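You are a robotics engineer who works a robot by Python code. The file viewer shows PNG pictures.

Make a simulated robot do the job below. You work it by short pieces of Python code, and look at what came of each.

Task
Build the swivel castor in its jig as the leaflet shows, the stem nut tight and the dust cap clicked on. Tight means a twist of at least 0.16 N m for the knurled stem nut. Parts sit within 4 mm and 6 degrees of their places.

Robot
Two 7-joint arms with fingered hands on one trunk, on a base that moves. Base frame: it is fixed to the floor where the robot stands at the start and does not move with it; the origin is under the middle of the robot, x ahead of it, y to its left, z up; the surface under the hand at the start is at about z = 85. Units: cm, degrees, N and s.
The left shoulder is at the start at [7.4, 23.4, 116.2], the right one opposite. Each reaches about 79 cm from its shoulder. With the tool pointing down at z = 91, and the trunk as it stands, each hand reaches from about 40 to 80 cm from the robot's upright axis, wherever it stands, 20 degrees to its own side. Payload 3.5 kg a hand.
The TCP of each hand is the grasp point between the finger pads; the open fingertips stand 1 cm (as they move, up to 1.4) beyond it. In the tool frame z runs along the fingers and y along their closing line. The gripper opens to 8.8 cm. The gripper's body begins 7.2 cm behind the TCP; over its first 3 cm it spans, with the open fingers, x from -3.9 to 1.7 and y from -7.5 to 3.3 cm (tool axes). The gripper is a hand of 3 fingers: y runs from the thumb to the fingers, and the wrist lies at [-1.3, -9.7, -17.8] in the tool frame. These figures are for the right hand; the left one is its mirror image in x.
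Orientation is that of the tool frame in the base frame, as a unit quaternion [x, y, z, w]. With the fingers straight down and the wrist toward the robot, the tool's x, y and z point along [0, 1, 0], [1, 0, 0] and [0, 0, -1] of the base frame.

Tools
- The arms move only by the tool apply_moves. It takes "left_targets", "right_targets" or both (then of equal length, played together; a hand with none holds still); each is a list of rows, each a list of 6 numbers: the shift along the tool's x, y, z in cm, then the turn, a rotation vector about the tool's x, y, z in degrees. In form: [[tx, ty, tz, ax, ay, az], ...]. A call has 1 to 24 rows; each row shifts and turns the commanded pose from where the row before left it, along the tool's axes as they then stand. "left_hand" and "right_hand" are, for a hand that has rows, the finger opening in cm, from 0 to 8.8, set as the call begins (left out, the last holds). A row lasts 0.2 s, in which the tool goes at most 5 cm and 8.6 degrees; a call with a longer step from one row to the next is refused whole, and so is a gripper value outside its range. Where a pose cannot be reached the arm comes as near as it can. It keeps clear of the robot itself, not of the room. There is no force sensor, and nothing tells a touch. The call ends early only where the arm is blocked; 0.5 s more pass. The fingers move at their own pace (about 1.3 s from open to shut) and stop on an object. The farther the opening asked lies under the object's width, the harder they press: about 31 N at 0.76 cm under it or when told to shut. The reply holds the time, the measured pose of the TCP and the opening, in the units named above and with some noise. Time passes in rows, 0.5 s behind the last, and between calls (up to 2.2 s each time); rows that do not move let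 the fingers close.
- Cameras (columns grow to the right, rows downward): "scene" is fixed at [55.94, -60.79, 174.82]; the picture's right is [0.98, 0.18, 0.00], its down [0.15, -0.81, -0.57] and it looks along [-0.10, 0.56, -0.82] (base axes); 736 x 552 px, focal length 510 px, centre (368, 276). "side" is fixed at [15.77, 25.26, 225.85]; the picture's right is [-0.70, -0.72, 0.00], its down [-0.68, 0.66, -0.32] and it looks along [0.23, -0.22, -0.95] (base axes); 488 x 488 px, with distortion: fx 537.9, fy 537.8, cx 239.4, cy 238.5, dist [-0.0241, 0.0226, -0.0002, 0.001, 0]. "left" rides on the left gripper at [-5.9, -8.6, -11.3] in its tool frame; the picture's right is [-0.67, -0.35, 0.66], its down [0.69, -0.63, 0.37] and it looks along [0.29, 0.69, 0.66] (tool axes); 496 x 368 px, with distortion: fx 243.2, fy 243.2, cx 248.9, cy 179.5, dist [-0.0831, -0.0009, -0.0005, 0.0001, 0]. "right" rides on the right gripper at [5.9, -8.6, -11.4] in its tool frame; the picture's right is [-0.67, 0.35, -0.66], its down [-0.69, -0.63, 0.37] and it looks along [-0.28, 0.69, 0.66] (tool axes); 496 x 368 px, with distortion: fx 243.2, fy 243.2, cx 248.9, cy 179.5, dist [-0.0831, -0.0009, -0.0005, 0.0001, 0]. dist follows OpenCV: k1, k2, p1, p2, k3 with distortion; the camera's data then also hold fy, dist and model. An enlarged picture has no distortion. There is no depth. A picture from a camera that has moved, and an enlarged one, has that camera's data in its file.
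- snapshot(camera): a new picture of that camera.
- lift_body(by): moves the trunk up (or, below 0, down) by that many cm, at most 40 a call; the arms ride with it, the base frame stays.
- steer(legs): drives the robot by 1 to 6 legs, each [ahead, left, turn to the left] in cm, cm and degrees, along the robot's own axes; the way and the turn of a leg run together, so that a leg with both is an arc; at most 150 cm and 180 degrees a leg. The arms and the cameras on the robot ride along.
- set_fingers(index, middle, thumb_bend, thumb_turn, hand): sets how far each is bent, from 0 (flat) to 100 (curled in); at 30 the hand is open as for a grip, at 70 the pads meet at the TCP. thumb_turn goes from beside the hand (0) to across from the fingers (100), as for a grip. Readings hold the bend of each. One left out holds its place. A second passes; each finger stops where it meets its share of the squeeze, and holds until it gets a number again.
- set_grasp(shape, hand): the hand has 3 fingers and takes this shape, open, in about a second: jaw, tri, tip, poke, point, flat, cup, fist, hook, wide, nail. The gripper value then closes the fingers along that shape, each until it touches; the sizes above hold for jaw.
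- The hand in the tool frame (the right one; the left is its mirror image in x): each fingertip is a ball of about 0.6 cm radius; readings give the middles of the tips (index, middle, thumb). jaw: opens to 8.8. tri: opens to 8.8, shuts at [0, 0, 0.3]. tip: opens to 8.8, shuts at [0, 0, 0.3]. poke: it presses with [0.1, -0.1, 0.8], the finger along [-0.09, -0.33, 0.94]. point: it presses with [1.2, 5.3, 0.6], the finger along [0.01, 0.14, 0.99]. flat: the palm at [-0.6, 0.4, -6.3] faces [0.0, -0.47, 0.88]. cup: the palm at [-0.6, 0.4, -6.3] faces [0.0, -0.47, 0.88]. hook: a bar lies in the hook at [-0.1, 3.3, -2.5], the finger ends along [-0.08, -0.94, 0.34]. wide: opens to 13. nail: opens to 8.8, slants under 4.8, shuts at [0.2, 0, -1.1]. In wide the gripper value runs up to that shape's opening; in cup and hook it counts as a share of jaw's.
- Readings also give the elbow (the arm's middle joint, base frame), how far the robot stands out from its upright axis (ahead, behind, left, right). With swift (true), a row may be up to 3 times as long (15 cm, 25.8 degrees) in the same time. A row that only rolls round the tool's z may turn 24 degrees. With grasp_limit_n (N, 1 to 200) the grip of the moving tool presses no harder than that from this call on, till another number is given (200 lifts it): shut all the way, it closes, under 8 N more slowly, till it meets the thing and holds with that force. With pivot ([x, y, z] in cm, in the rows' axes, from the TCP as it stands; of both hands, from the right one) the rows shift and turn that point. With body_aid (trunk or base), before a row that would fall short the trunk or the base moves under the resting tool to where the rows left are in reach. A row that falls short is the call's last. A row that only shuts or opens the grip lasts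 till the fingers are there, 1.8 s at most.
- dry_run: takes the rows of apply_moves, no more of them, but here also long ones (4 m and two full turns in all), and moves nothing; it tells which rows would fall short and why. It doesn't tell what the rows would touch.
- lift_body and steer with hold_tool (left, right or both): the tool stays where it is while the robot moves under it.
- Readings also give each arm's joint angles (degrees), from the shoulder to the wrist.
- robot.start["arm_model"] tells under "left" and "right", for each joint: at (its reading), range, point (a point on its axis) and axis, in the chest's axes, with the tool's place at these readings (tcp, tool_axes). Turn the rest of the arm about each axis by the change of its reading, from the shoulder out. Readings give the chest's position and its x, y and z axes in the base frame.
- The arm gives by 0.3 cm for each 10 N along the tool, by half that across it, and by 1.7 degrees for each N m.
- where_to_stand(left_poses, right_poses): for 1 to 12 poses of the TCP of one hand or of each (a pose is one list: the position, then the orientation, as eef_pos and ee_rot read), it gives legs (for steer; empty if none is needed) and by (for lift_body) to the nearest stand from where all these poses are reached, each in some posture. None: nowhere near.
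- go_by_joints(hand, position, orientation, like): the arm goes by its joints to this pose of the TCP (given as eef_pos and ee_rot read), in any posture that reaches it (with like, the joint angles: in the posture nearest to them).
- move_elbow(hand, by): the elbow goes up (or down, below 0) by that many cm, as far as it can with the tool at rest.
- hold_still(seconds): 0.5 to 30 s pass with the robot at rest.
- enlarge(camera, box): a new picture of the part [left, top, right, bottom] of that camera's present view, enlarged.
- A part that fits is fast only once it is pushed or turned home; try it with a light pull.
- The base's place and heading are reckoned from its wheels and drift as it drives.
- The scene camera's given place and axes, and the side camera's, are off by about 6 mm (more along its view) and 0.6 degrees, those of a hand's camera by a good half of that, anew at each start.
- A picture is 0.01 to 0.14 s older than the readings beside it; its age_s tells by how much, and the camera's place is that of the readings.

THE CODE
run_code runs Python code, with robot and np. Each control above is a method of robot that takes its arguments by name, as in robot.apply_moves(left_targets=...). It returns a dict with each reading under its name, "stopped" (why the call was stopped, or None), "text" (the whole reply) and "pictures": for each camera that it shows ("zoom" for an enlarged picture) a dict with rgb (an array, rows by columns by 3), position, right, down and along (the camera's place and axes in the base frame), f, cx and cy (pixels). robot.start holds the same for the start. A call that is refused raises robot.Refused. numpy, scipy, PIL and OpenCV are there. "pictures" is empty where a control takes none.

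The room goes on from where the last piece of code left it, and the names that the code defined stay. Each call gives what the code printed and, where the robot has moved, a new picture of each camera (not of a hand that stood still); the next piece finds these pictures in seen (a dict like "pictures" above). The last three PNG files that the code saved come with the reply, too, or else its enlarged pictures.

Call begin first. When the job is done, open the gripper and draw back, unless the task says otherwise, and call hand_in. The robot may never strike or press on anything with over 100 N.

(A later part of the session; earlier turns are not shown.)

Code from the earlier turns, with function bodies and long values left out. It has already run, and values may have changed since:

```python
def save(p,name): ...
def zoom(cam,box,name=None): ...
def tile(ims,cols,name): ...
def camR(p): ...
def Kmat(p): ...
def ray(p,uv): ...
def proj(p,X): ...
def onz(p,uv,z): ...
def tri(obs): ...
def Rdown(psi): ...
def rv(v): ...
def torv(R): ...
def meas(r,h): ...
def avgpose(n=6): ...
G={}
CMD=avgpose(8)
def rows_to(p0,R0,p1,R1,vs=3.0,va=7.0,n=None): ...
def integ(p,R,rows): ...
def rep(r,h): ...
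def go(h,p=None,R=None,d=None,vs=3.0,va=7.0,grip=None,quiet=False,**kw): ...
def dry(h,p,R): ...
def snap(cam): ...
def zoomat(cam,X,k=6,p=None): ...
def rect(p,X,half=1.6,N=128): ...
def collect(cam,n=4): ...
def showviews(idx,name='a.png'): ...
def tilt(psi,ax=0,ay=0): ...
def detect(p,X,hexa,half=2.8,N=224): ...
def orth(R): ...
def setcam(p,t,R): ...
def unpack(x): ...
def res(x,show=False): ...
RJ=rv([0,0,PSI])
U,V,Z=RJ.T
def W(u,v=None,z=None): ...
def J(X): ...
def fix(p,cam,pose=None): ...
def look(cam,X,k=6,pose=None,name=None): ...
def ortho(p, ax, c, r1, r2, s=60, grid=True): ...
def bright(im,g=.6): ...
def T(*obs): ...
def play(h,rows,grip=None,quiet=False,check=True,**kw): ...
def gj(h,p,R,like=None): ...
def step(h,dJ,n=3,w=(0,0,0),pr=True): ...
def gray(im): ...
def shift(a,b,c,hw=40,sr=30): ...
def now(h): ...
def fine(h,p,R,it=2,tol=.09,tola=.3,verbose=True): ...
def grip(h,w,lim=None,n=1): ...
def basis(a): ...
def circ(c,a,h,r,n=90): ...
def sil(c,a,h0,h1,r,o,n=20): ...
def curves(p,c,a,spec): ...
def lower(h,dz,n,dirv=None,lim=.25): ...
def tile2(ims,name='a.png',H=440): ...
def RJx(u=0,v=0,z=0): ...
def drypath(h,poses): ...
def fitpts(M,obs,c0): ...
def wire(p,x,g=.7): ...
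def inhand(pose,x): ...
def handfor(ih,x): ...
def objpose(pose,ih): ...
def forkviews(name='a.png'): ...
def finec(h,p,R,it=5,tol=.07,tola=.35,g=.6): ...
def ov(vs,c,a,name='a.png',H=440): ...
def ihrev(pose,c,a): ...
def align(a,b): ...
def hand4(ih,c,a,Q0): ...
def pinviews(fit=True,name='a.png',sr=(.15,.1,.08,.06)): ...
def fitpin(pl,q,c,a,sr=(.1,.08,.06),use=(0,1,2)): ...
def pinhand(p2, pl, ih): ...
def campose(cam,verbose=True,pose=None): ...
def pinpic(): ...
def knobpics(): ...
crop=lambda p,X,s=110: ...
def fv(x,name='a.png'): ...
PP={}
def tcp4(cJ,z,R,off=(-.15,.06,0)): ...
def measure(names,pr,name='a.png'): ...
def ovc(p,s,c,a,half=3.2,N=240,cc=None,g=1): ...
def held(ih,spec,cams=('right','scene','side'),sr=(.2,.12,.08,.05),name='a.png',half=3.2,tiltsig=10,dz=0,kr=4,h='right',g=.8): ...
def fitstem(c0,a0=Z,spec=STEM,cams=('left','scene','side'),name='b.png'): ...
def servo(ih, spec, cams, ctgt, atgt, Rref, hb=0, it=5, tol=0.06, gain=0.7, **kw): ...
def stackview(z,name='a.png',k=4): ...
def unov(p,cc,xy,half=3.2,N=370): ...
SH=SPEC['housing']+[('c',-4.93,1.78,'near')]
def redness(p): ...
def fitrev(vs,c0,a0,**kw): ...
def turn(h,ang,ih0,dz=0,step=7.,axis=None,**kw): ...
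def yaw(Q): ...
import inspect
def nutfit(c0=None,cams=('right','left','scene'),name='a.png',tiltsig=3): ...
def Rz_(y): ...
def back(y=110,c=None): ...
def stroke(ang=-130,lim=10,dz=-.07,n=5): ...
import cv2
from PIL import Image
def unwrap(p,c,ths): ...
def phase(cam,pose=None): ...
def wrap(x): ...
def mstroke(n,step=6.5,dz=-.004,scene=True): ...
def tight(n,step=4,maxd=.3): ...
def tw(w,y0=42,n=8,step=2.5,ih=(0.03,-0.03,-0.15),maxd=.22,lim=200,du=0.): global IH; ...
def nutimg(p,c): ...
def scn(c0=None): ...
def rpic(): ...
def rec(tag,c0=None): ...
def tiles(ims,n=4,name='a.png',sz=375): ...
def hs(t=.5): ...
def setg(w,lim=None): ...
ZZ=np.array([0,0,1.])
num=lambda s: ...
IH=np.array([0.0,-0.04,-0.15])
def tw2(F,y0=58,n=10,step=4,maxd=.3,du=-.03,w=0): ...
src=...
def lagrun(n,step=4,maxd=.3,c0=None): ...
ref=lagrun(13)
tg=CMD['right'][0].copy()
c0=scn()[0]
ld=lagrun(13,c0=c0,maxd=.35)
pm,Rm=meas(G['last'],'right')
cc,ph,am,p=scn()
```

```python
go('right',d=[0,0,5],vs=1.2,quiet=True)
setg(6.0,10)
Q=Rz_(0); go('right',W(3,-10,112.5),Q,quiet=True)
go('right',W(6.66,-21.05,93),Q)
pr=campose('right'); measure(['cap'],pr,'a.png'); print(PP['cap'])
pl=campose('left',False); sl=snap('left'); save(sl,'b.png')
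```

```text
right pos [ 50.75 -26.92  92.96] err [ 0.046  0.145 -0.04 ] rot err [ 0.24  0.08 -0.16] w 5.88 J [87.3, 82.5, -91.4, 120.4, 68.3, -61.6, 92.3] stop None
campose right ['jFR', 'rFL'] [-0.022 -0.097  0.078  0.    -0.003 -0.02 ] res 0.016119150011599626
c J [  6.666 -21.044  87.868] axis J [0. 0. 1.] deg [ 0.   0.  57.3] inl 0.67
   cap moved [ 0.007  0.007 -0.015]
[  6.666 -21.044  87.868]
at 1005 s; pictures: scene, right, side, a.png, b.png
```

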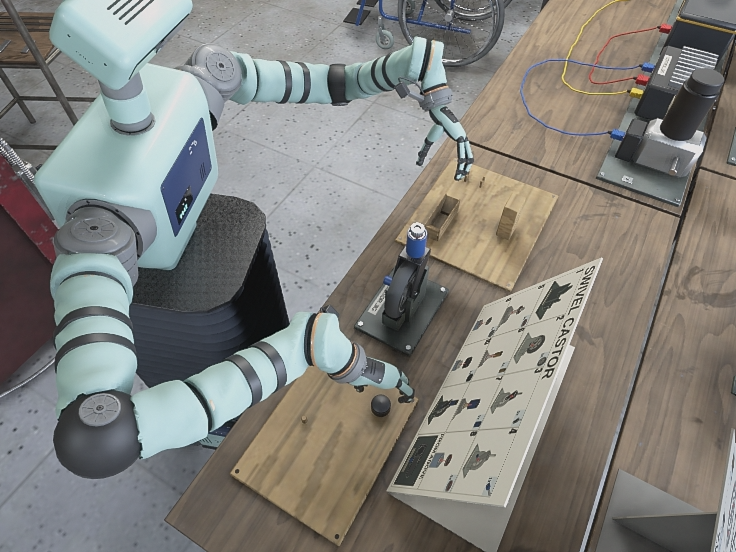

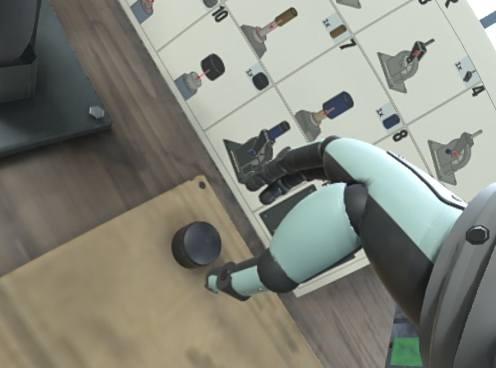

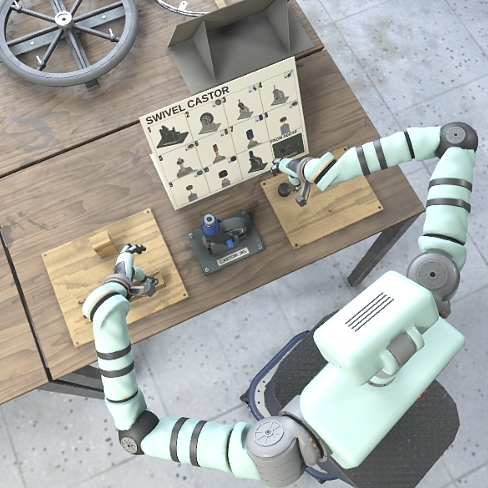

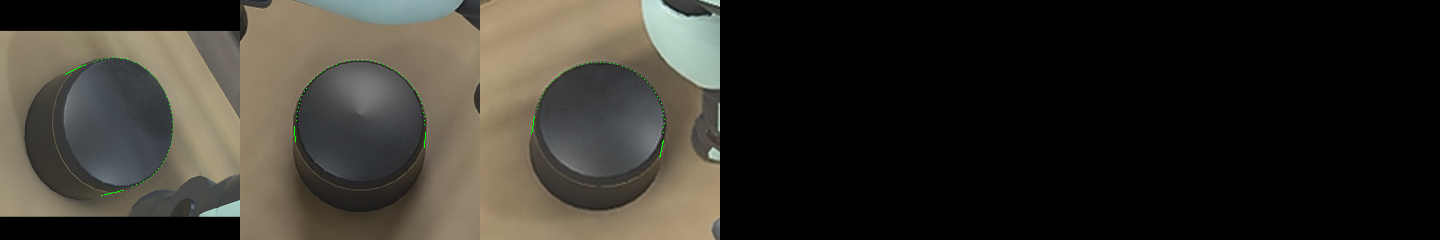

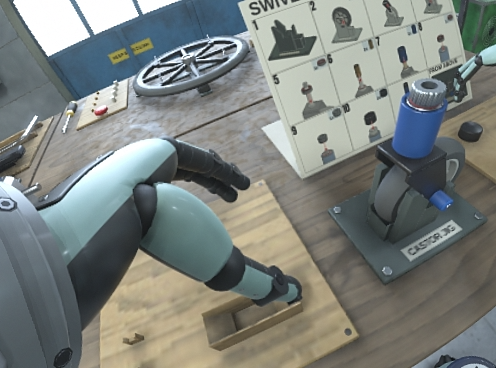

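```python
z1=robot.enlarge(camera='right',box=[160,35,280,115])['pictures']['zoom']['rgb']
z2=robot.enlarge(camera='right',box=[200,105,320,195])['pictures']['zoom']['rgb']
z3=robot.enlarge(camera='side',box=[236,135,284,183])['pictures']['zoom']['rgb']
Image.fromarray(np.hstack([cv2.resize(np.ascontiguousarray(bright(z,.8)),(500,400)) for z in (z1,z2,z3)])).save('a.png')
c,a=nutfit(W(-.05,3.65,107.11),cams=('left','scene','side'),name='b.png')
print(SH)
```

```text
c J [ -0.058   3.655 107.092] axis J [-0.018  0.011  1.   ] deg [-1.   0.7 57.3] inl 0.67
[('c', -0.08, 1.78, 'far'), ('s', -4.6, -0.3, 1.78), ('c', 0, 1.52), ('c', -4.93, 1.78, 'near')]
at 1005 s; pictures: scene, side, a.png, b.png
```

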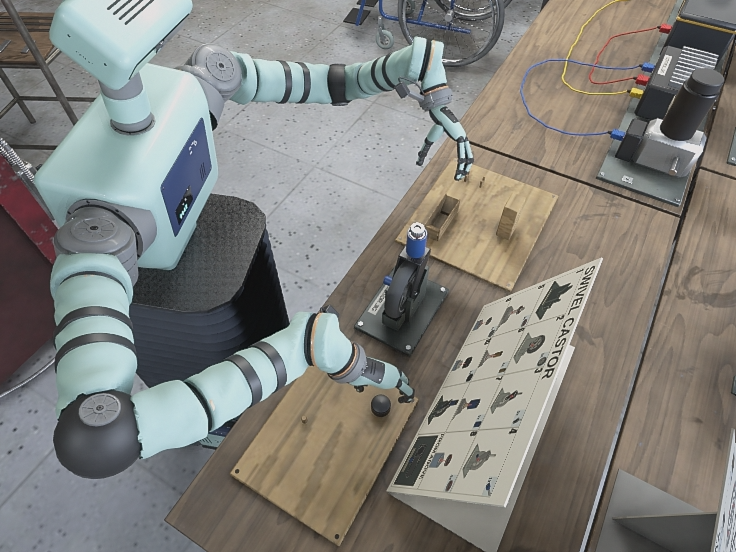

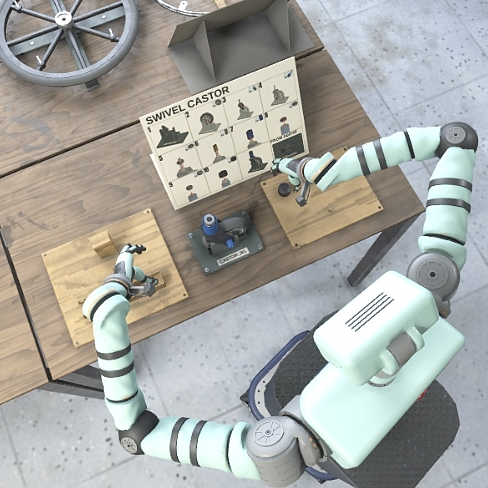

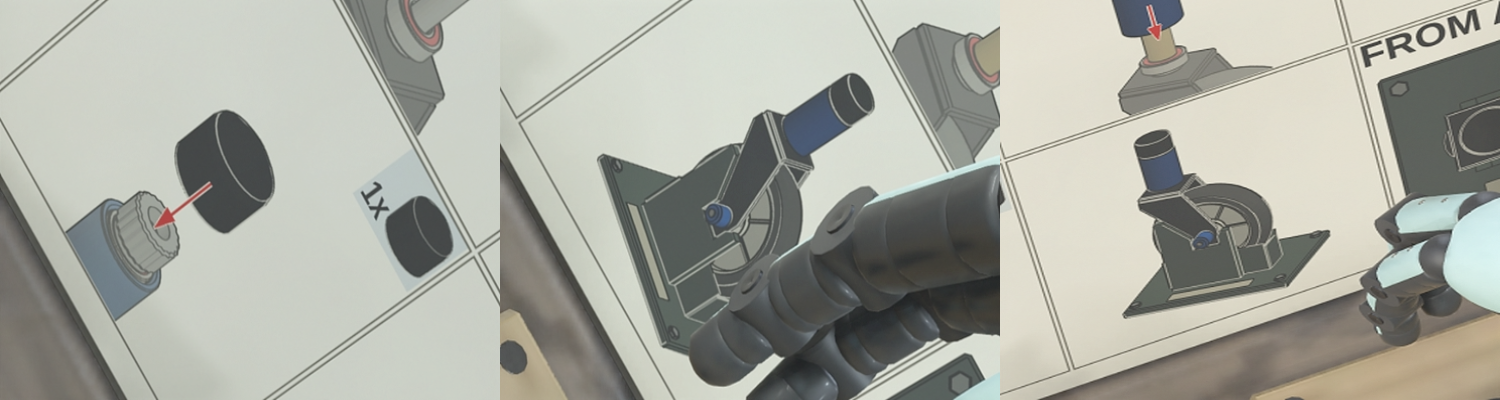

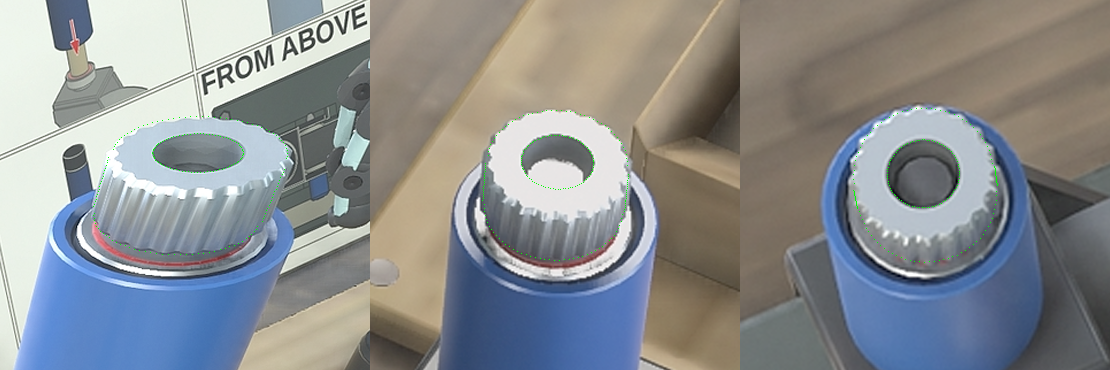

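```python
Q=Rz_(30); IC=np.array([-0.02,-0.04,-0.42]); cC=W(PP['cap'])
setg(5.4,6)
go('right',cC-Q@IC+Z*3,Q,quiet=True); finec('right',cC-Q@IC+Z*3,Q,it=2)
go('right',cC-Q@IC,Q,vs=.7,quiet=True); finec('right',cC-Q@IC,Q,it=3)
setg(0,6); hs(); print(G['last']['right_gripper_width'],G['last']['right_fingertips'])
setg(0,10); hs(); print(G['last']['right_gripper_width'],G['last']['right_fingertips'])
go('right',d=[0,0,2.5],vs=.6,quiet=True)
SC=[('c',0,1.7,'far'),('s',-1.8,-.3,1.76),('c',-1.94,1.76,'near')]
kwC=dict(sr=(.2,.12,.08,.05),dz=-.9,tiltsig=3,half=3.6,g=.6)
ihC=(IC.copy(),np.array([0,0,-1.]))
pr,c,a,ihC=held(ihC,SC,('right','scene','side'),**kwC)
```

```text
finec right 2 J [  6.562 -20.99   90.447] e [-0.114  0.011 -0.001] a [ 0.001  0.018 -0.152]
finec right 0 J [  6.726 -20.979  87.48 ] e [0.049 0.022 0.032] a [ 0.     0.    -0.158]
2.94 [[0.85, 1.92, 0.29], [-0.66, 2.0, 0.32], [-0.06, -2.27, 0.33]]
2.87 [[0.82, 1.94, 0.34], [-0.66, 2.0, 0.32], [0.09, -2.25, 0.16]]
c J [  6.606 -20.991  90.296] axis J [-0.049  0.042  0.998] deg [-2.8  2.4 57.2] inl 0.59
   in hand [-0.008 -0.096 -0.4  ] [  3.6   0.  -57.2] t 1017.1
at 1017 s; pictures: scene, right, side, a.png
```

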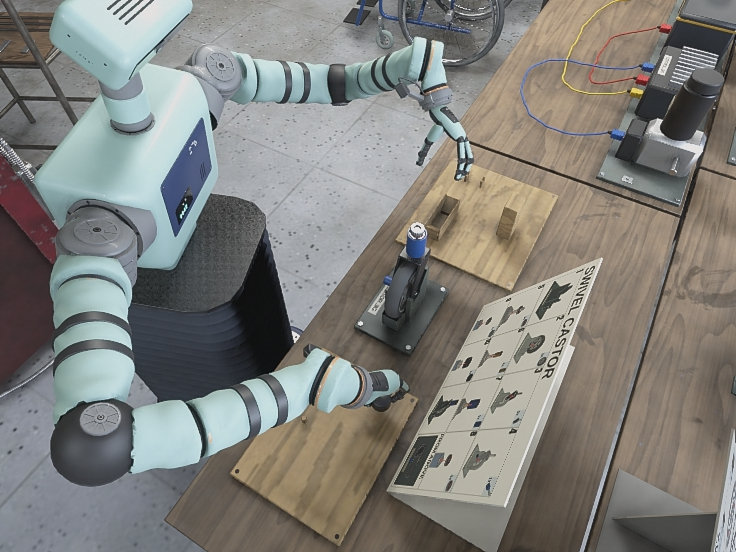

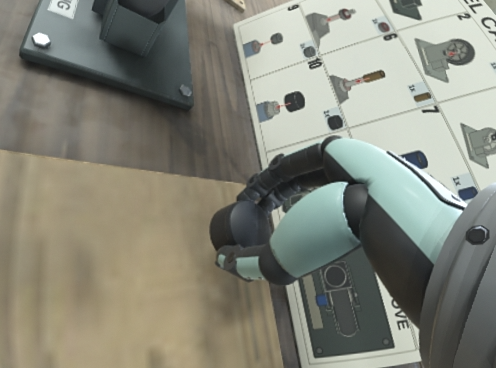

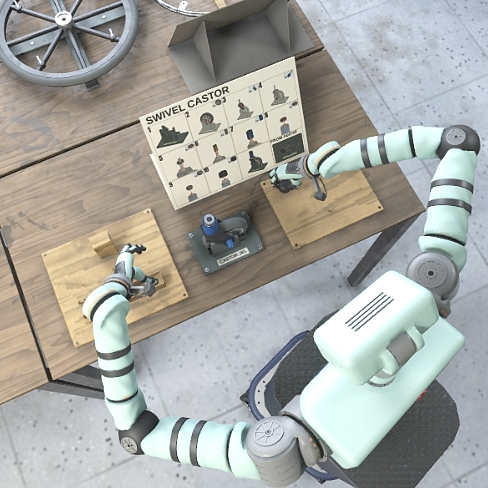

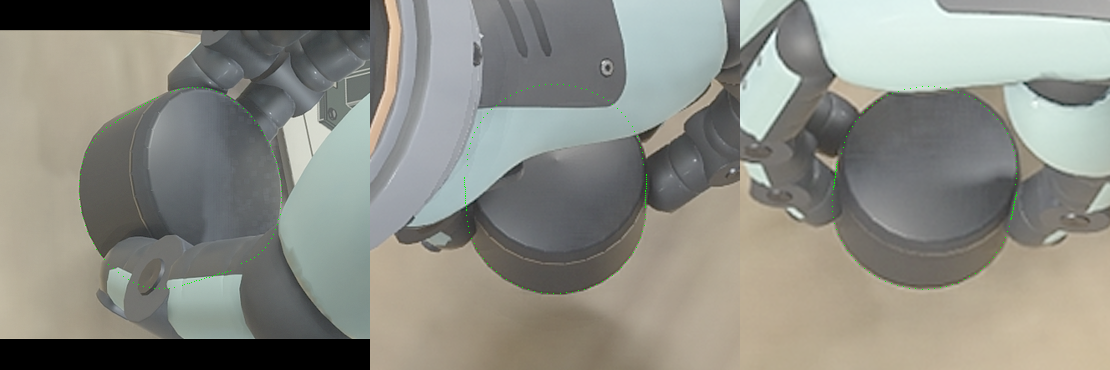

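```python
Q=CMD['right'][1]
go('right',W(4,-19,111.5),Q,vs=2.5,quiet=True)
cT=W(-.05,3.655,109.9)
go('right',cT-Q@ihC[0]+Z*1.2,Q,vs=2,quiet=True)
go('right',cT-Q@ihC[0],Q,vs=.6,quiet=True)
pr,c,a,ihC=held(ihC,SC,('right','left','scene','side'),**kwC)
pr,c,a,ihC=held(ihC,SC,('right','left','scene','side'),**kwC)
```

```text
c J [ -0.065   3.676 109.754] axis J [-0.02   0.004  1.   ] deg [-1.2  0.2 57.3] inl 0.66
   in hand [-0.146 -0.066 -0.417] [  0.9  -0.5 -57.3] t 1024.4
c J [ -0.084   3.668 109.735] axis J [-0.035 -0.012  0.999] deg [-2.  -0.7 57.3] inl 0.67
   in hand [-0.136 -0.084 -0.399] [  1.   -1.8 -57.3] t 1025.5
at 1025 s; pictures: scene, right, side, a.png
```

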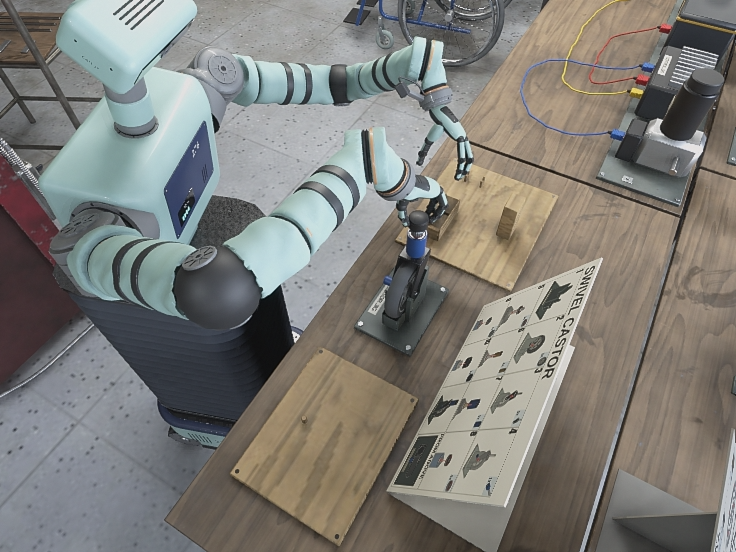

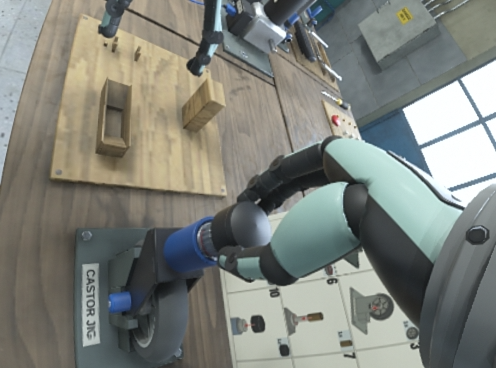

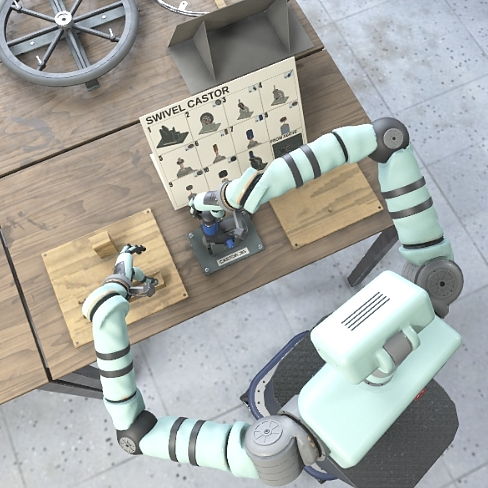

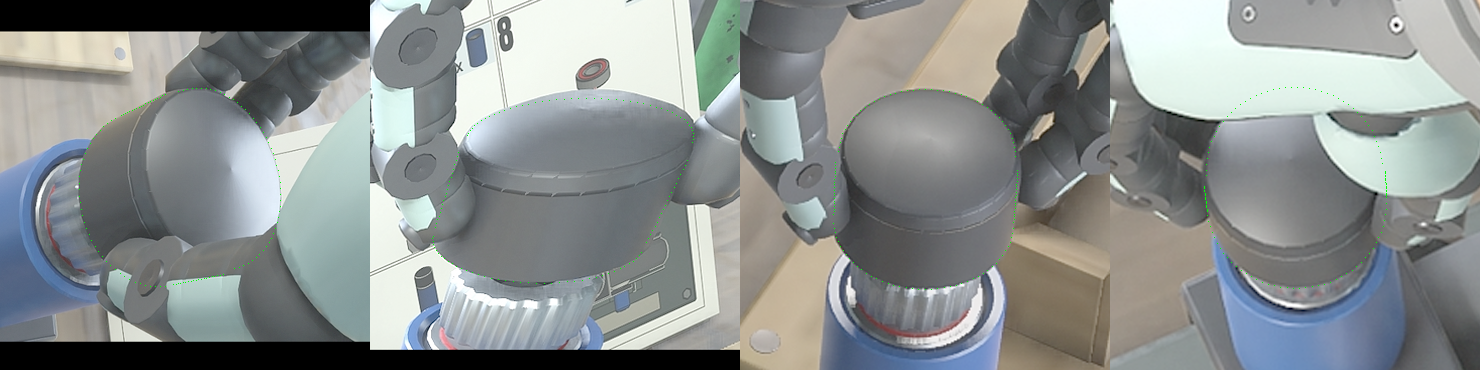

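```python
lower('right',.3,5,lim=.3)
pr,c,a,ihC=held(ihC,SC,('right','left','scene','side'),**kwC)
```

```text
0.30 lag 0.07 J [ -0.09    3.752 109.07 ] rot [0. 0. 0.] w 2.81
0.60 lag 0.00 J [ -0.036   3.602 108.7  ] rot [-0.11  0.02 -0.  ] w 2.81
0.90 lag 0.25 J [  0.002   3.913 108.65 ] rot [0. 0. 0.] w 2.81
1.20 lag 0.11 J [ -0.112   3.638 108.21 ] rot [0. 0. 0.] w 2.81
1.50 lag 0.11 J [ -0.117   3.859 107.91 ] rot [-0.09  0.13 -0.  ] w 2.81
c J [ -0.21    3.68  108.329] axis J [-0.037  0.027  0.999] deg [-2.1  1.5 57.2] inl 0.61
   in hand [-0.023 -0.099 -0.408] [  2.5  -0.2 -57.2] t 1030.0
at 1030 s; pictures: scene, right, side, a.png
```

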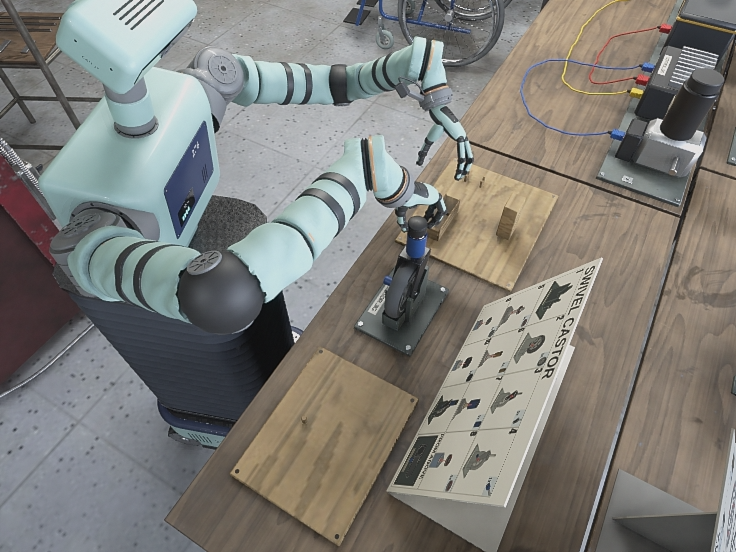

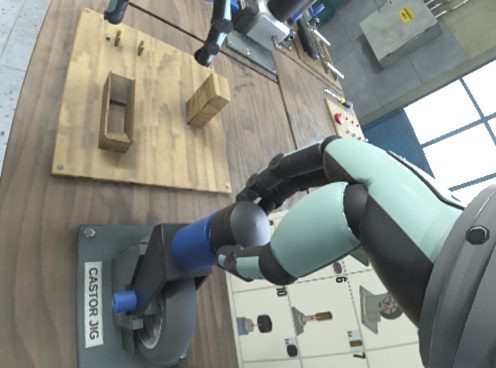

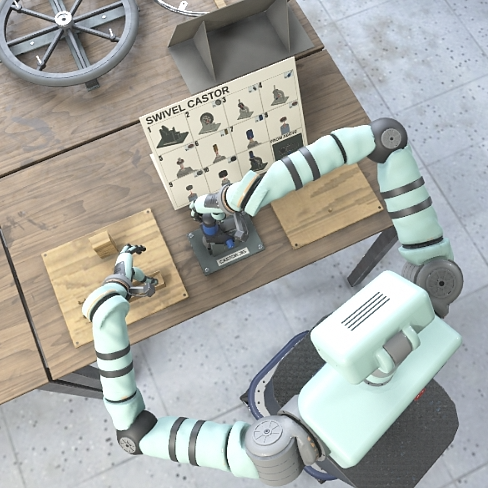

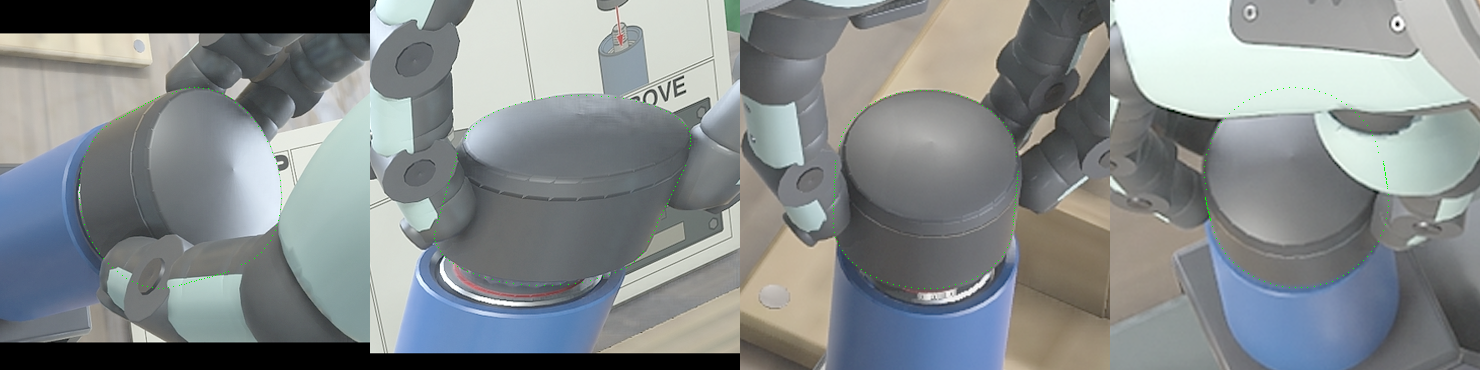

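```python
def capfit(c0,name='a.png',cams=('right','left','scene','side'),both=True):
    vs_=[]
    for cam in cams:
        cc_=W(0,3.65,105.0)
        vs_.append(look(cam,cc_,{'right':3,'left':4}.get(cam,6),campose(cam,False) if cam in('left','right') else None))
    SH2=[('s',-4.6,-0.5,1.78),('c',-4.93,1.78,'near'),('c',-.1,1.78,'near')]
    ch,ah=fitrev([(p,SH2) for p in vs_],W(-.05,3.65,105.65),Z.astype(float),sr=(.2,.12,.08,.05),tiltsig=2,name=None)
    c,a=fitrev([(p,SC) for p in vs_],c0,Z.astype(float),sr=(.2,.12,.08,.05),tiltsig=3,name=None)
    print('mouth - housing top',((c-1.94*a)-ch)@RJ)
    if name: tile([ovc(p,SC,c,a,3.2,370,c-a*1.6,.6) for p in vs_]+[ovc(p,SH2,ch,ah,5,370,ch-ah*1.6,.6) for p in vs_],len(vs_),name)
    return c,a,ch,ah
c,a,ch,ah=capfit(c)
```

```text
c J [  0.051   3.637 105.668] axis J [ 0.018 -0.002  1.   ] deg [ 1.  -0.1 57.3] inl 0.62
c J [ -0.191   3.642 108.309] axis J [-0.029 -0.019  0.999] deg [-1.7 -1.1 57.3] inl 0.66
mouth - housing top [-0.186  0.041  0.703]
at 1031 s; pictures: scene, side, a.png
```

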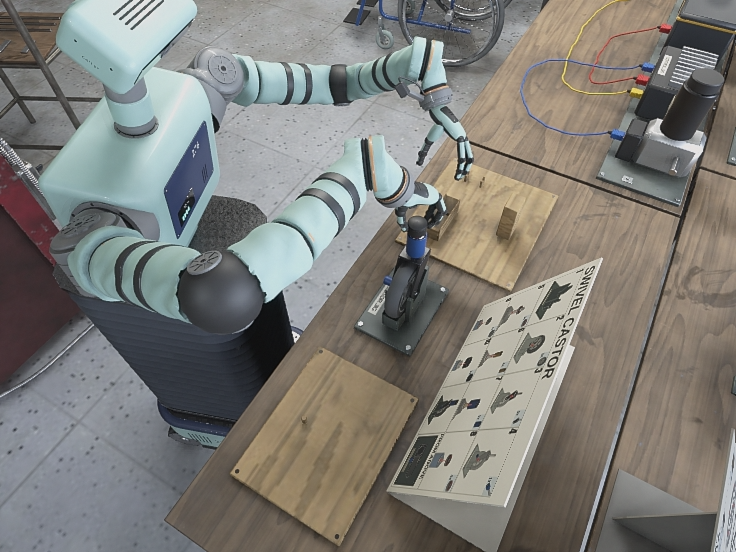

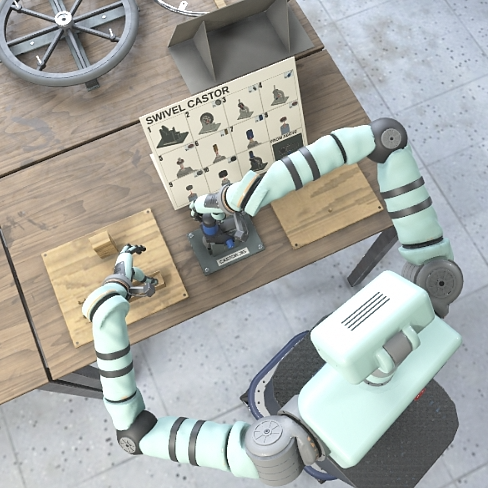

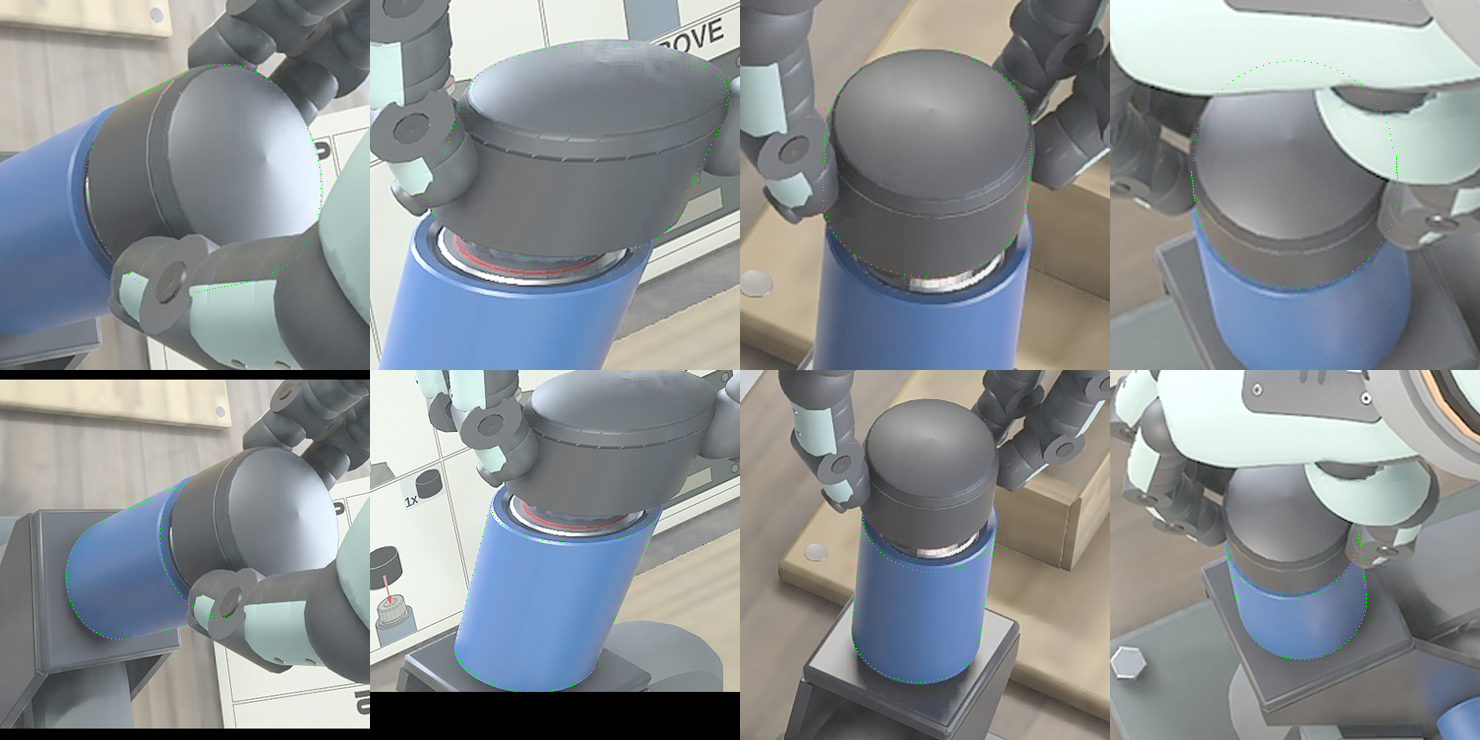

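```python
pr=campose('right',False); ih=ihrev(pr,c,a)
at=RJ@np.array([0.003,0,1.]); at/=np.linalg.norm(at)
p1,Q1=hand4(ih,W(0.02,3.645,108.0),at,pr[1])
CMD['right']=pr; go('right',p1,Q1,vs=.3,va=1,quiet=True,check=False)
c,a,ch,ah=capfit(W(0,3.645,108.0))
```

```text
c J [  0.018   3.697 105.776] axis J [0.006 0.009 1.   ] deg [ 0.4  0.5 57.3] inl 0.65
c J [  0.066   3.653 108.009] axis J [ 0.003 -0.006  1.   ] deg [ 0.2 -0.3 57.3] inl 0.6
mouth - housing top [ 0.043 -0.033  0.292]
at 1033 s; pictures: scene, side, a.png
```

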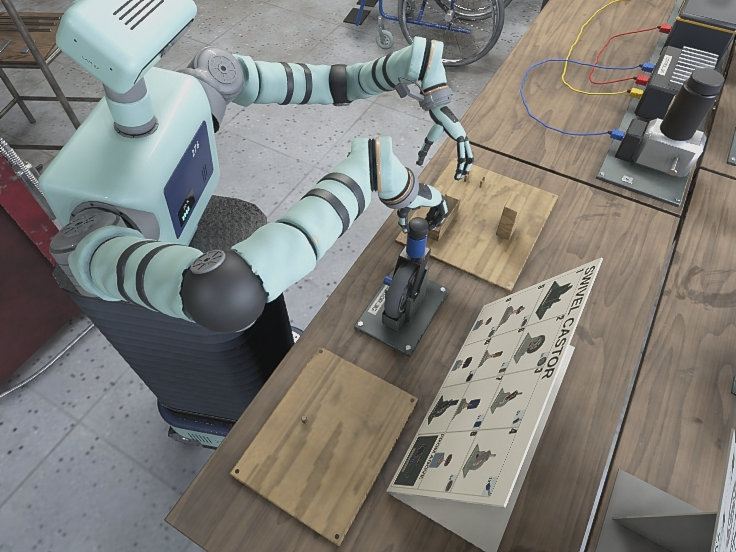

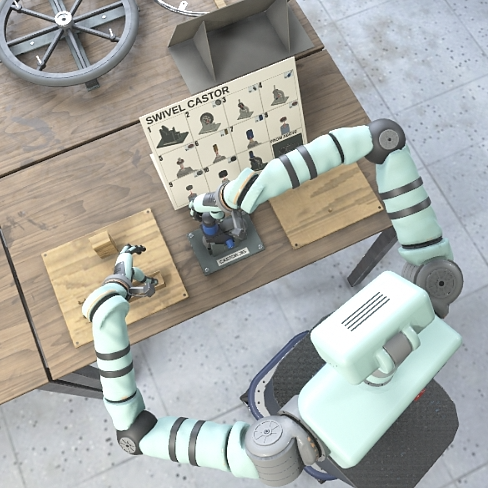

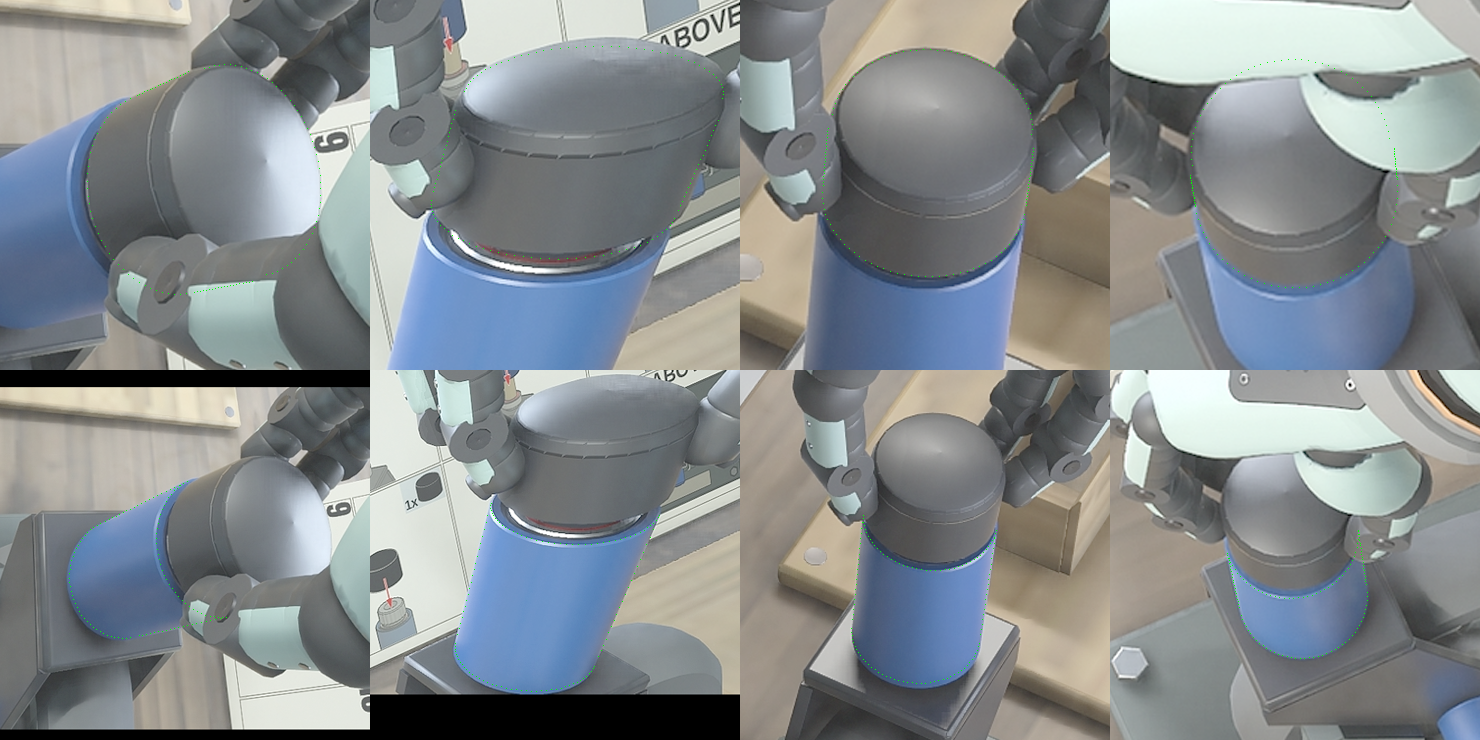

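```python
def press(n,dz=.1,lim=.4):
    z0=campose('right',False)[0][2]; tot=0
    for i in range(n):
        go('right',d=[0,0,-dz],quiet=True,check=False); tot+=dz; pc=campose('right',False,meas(G['last'],'right'))[0]; lag=tot-(z0-pc[2])
        print(f"{tot:.2f} moved {z0-pc[2]:.2f} lag {lag:.2f} J {J(pc)} w {G['last']['right_gripper_width']}")
        if lag>lim: break
    return lag
lag=press(10,lim=.38)
c,a,ch,ah=capfit(W(0.03,3.645,107.75))
```

```text
0.10 moved 0.09 lag 0.01 J [  0.128   3.743 107.535] w 2.77
0.20 moved 0.17 lag 0.03 J [  0.198   3.788 107.463] w 2.76
0.30 moved 0.22 lag 0.08 J [  0.192   3.846 107.413] w 2.75
0.40 moved 0.39 lag 0.01 J [  0.09    3.782 107.236] w 2.77
0.50 moved 0.43 lag 0.07 J [  0.095   3.808 107.195] w 2.77
0.60 moved 0.42 lag 0.18 J [  0.146   3.815 107.209] w 2.78
0.70 moved 0.48 lag 0.22 J [  0.126   3.814 107.153] w 2.79
0.80 moved 0.51 lag 0.29 J [  0.153   3.805 107.119] w 2.78
0.90 moved 0.54 lag 0.36 J [  0.044   3.729 107.09 ] w 2.82
1.00 moved 0.52 lag 0.48 J [  0.044   3.728 107.109] w 2.82
c J [  0.103   3.628 105.599] axis J [0.019 0.002 1.   ] deg [ 1.1  0.1 57.3] inl 0.76
c J [  0.003   3.596 107.575] axis J [-0.027 -0.015  1.   ] deg [-1.6 -0.8 57.3] inl 0.64
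mouth - housing top [-0.046 -0.004  0.037]
at 1040 s; pictures: scene, right, side, a.png
```

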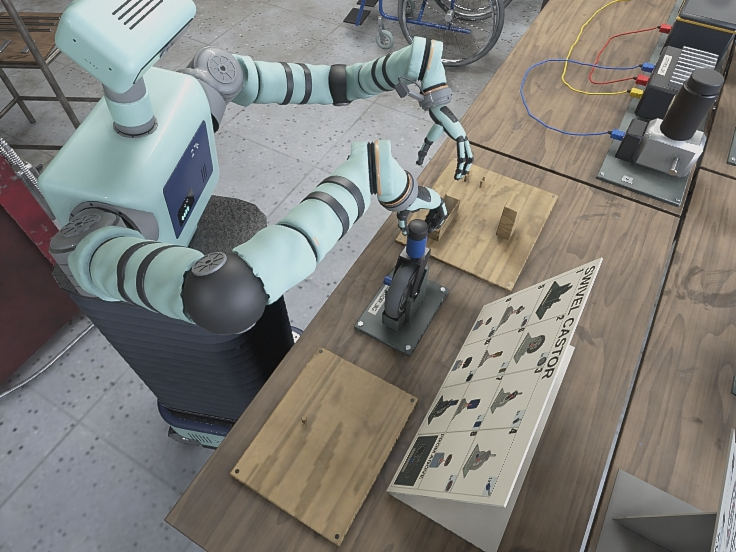

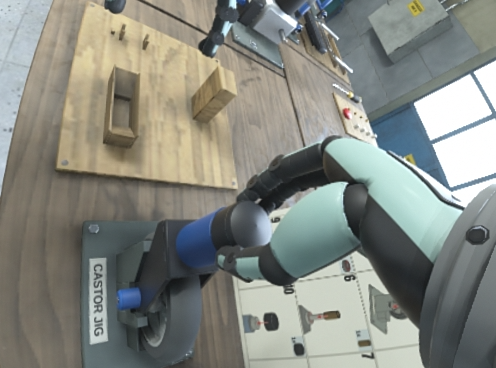

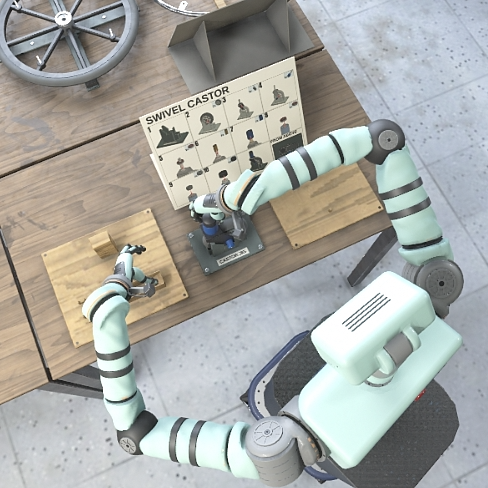

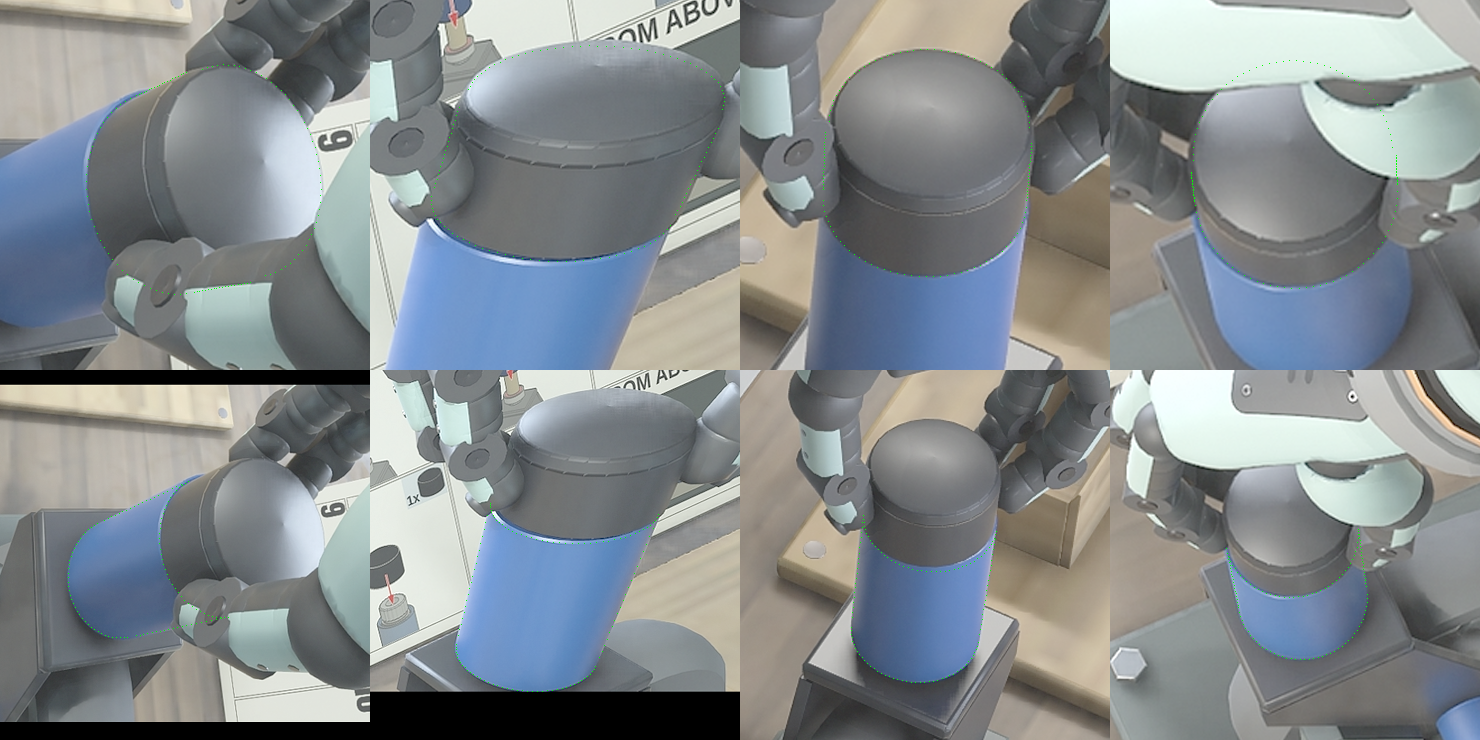

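```python
go('right',d=[0,0,.42],vs=.2,quiet=True,check=False)
setg(5.6); hs()
go('right',d=[0,0,3.5],vs=1,quiet=True)
c,a,ch,ah=capfit(W(0.03,3.63,107.58))
```

```text
c J [  0.046   3.65  105.714] axis J [0.009 0.004 1.   ] deg [ 0.5  0.2 57.3] inl 0.69
c J [  0.004   3.649 107.601] axis J [-0.035  0.02   0.999] deg [-2.   1.2 57.2] inl 0.65
mouth - housing top [ 0.025 -0.041 -0.052]
at 1045 s; pictures: scene, right, side, a.png
```

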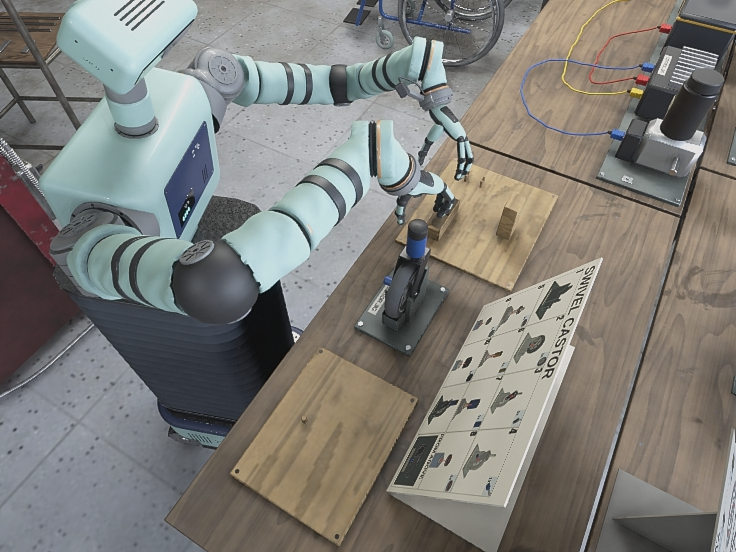

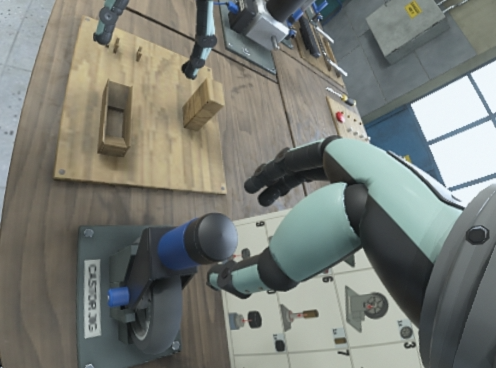

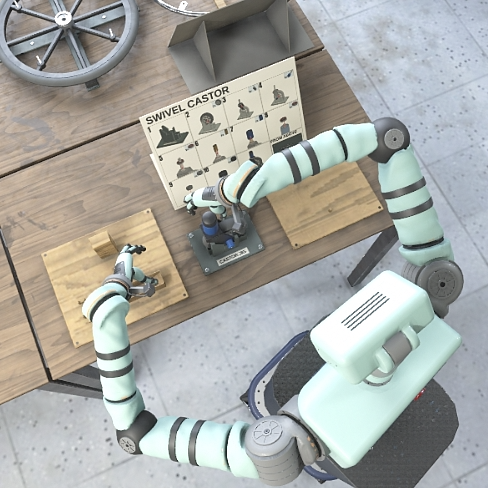

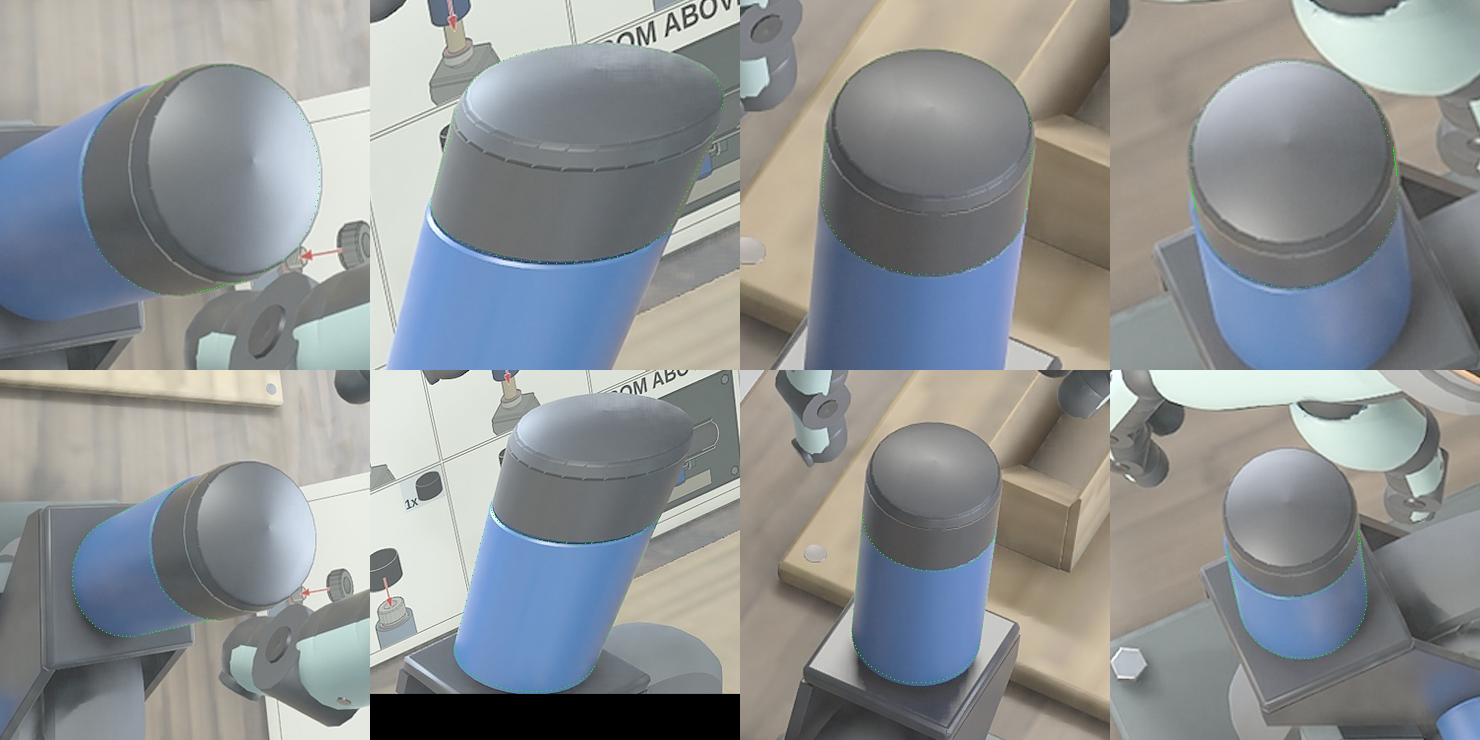

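```python
Q=Rz_(30); IC=np.array([-0.02,-0.05,-0.75]); cC=W(0.02,3.645,107.6)
go('right',cC-Q@IC,Q,vs=.8,quiet=True); finec('right',cC-Q@IC,Q,it=2)
setg(0,3); hs(1); print(G['last']['right_gripper_width'])
plL=campose('left',False); ims=[look('left',W(0,3.65,106.3),5,plL)['rgb']]
z0=campose('right',False)[0][2]
for i in range(4):
    go('right',d=[0,0,.12],quiet=True,check=False); pc=campose('right',False,meas(G['last'],'right'))[0]; print(round(.12*(i+1),2),round(pc[2]-z0,2),G['last']['right_gripper_width'])
    if i in(1,3): ims.append(look('left',W(0,3.65,106.3),5,plL)['rgb'])
tiles([bright(i,.7) for i in ims],3,'b.png',500)
```

```text
finec right 0 J [  0.091   3.731 106.851] e [0.054 0.035 0.001] a [-0.134  0.241  0.317]
3.07
0.12 0.04 3.08
0.24 0.18 3.08
0.36 0.21 3.08
0.48 0.37 3.08
at 1052 s; pictures: scene, right, side, b.png
```

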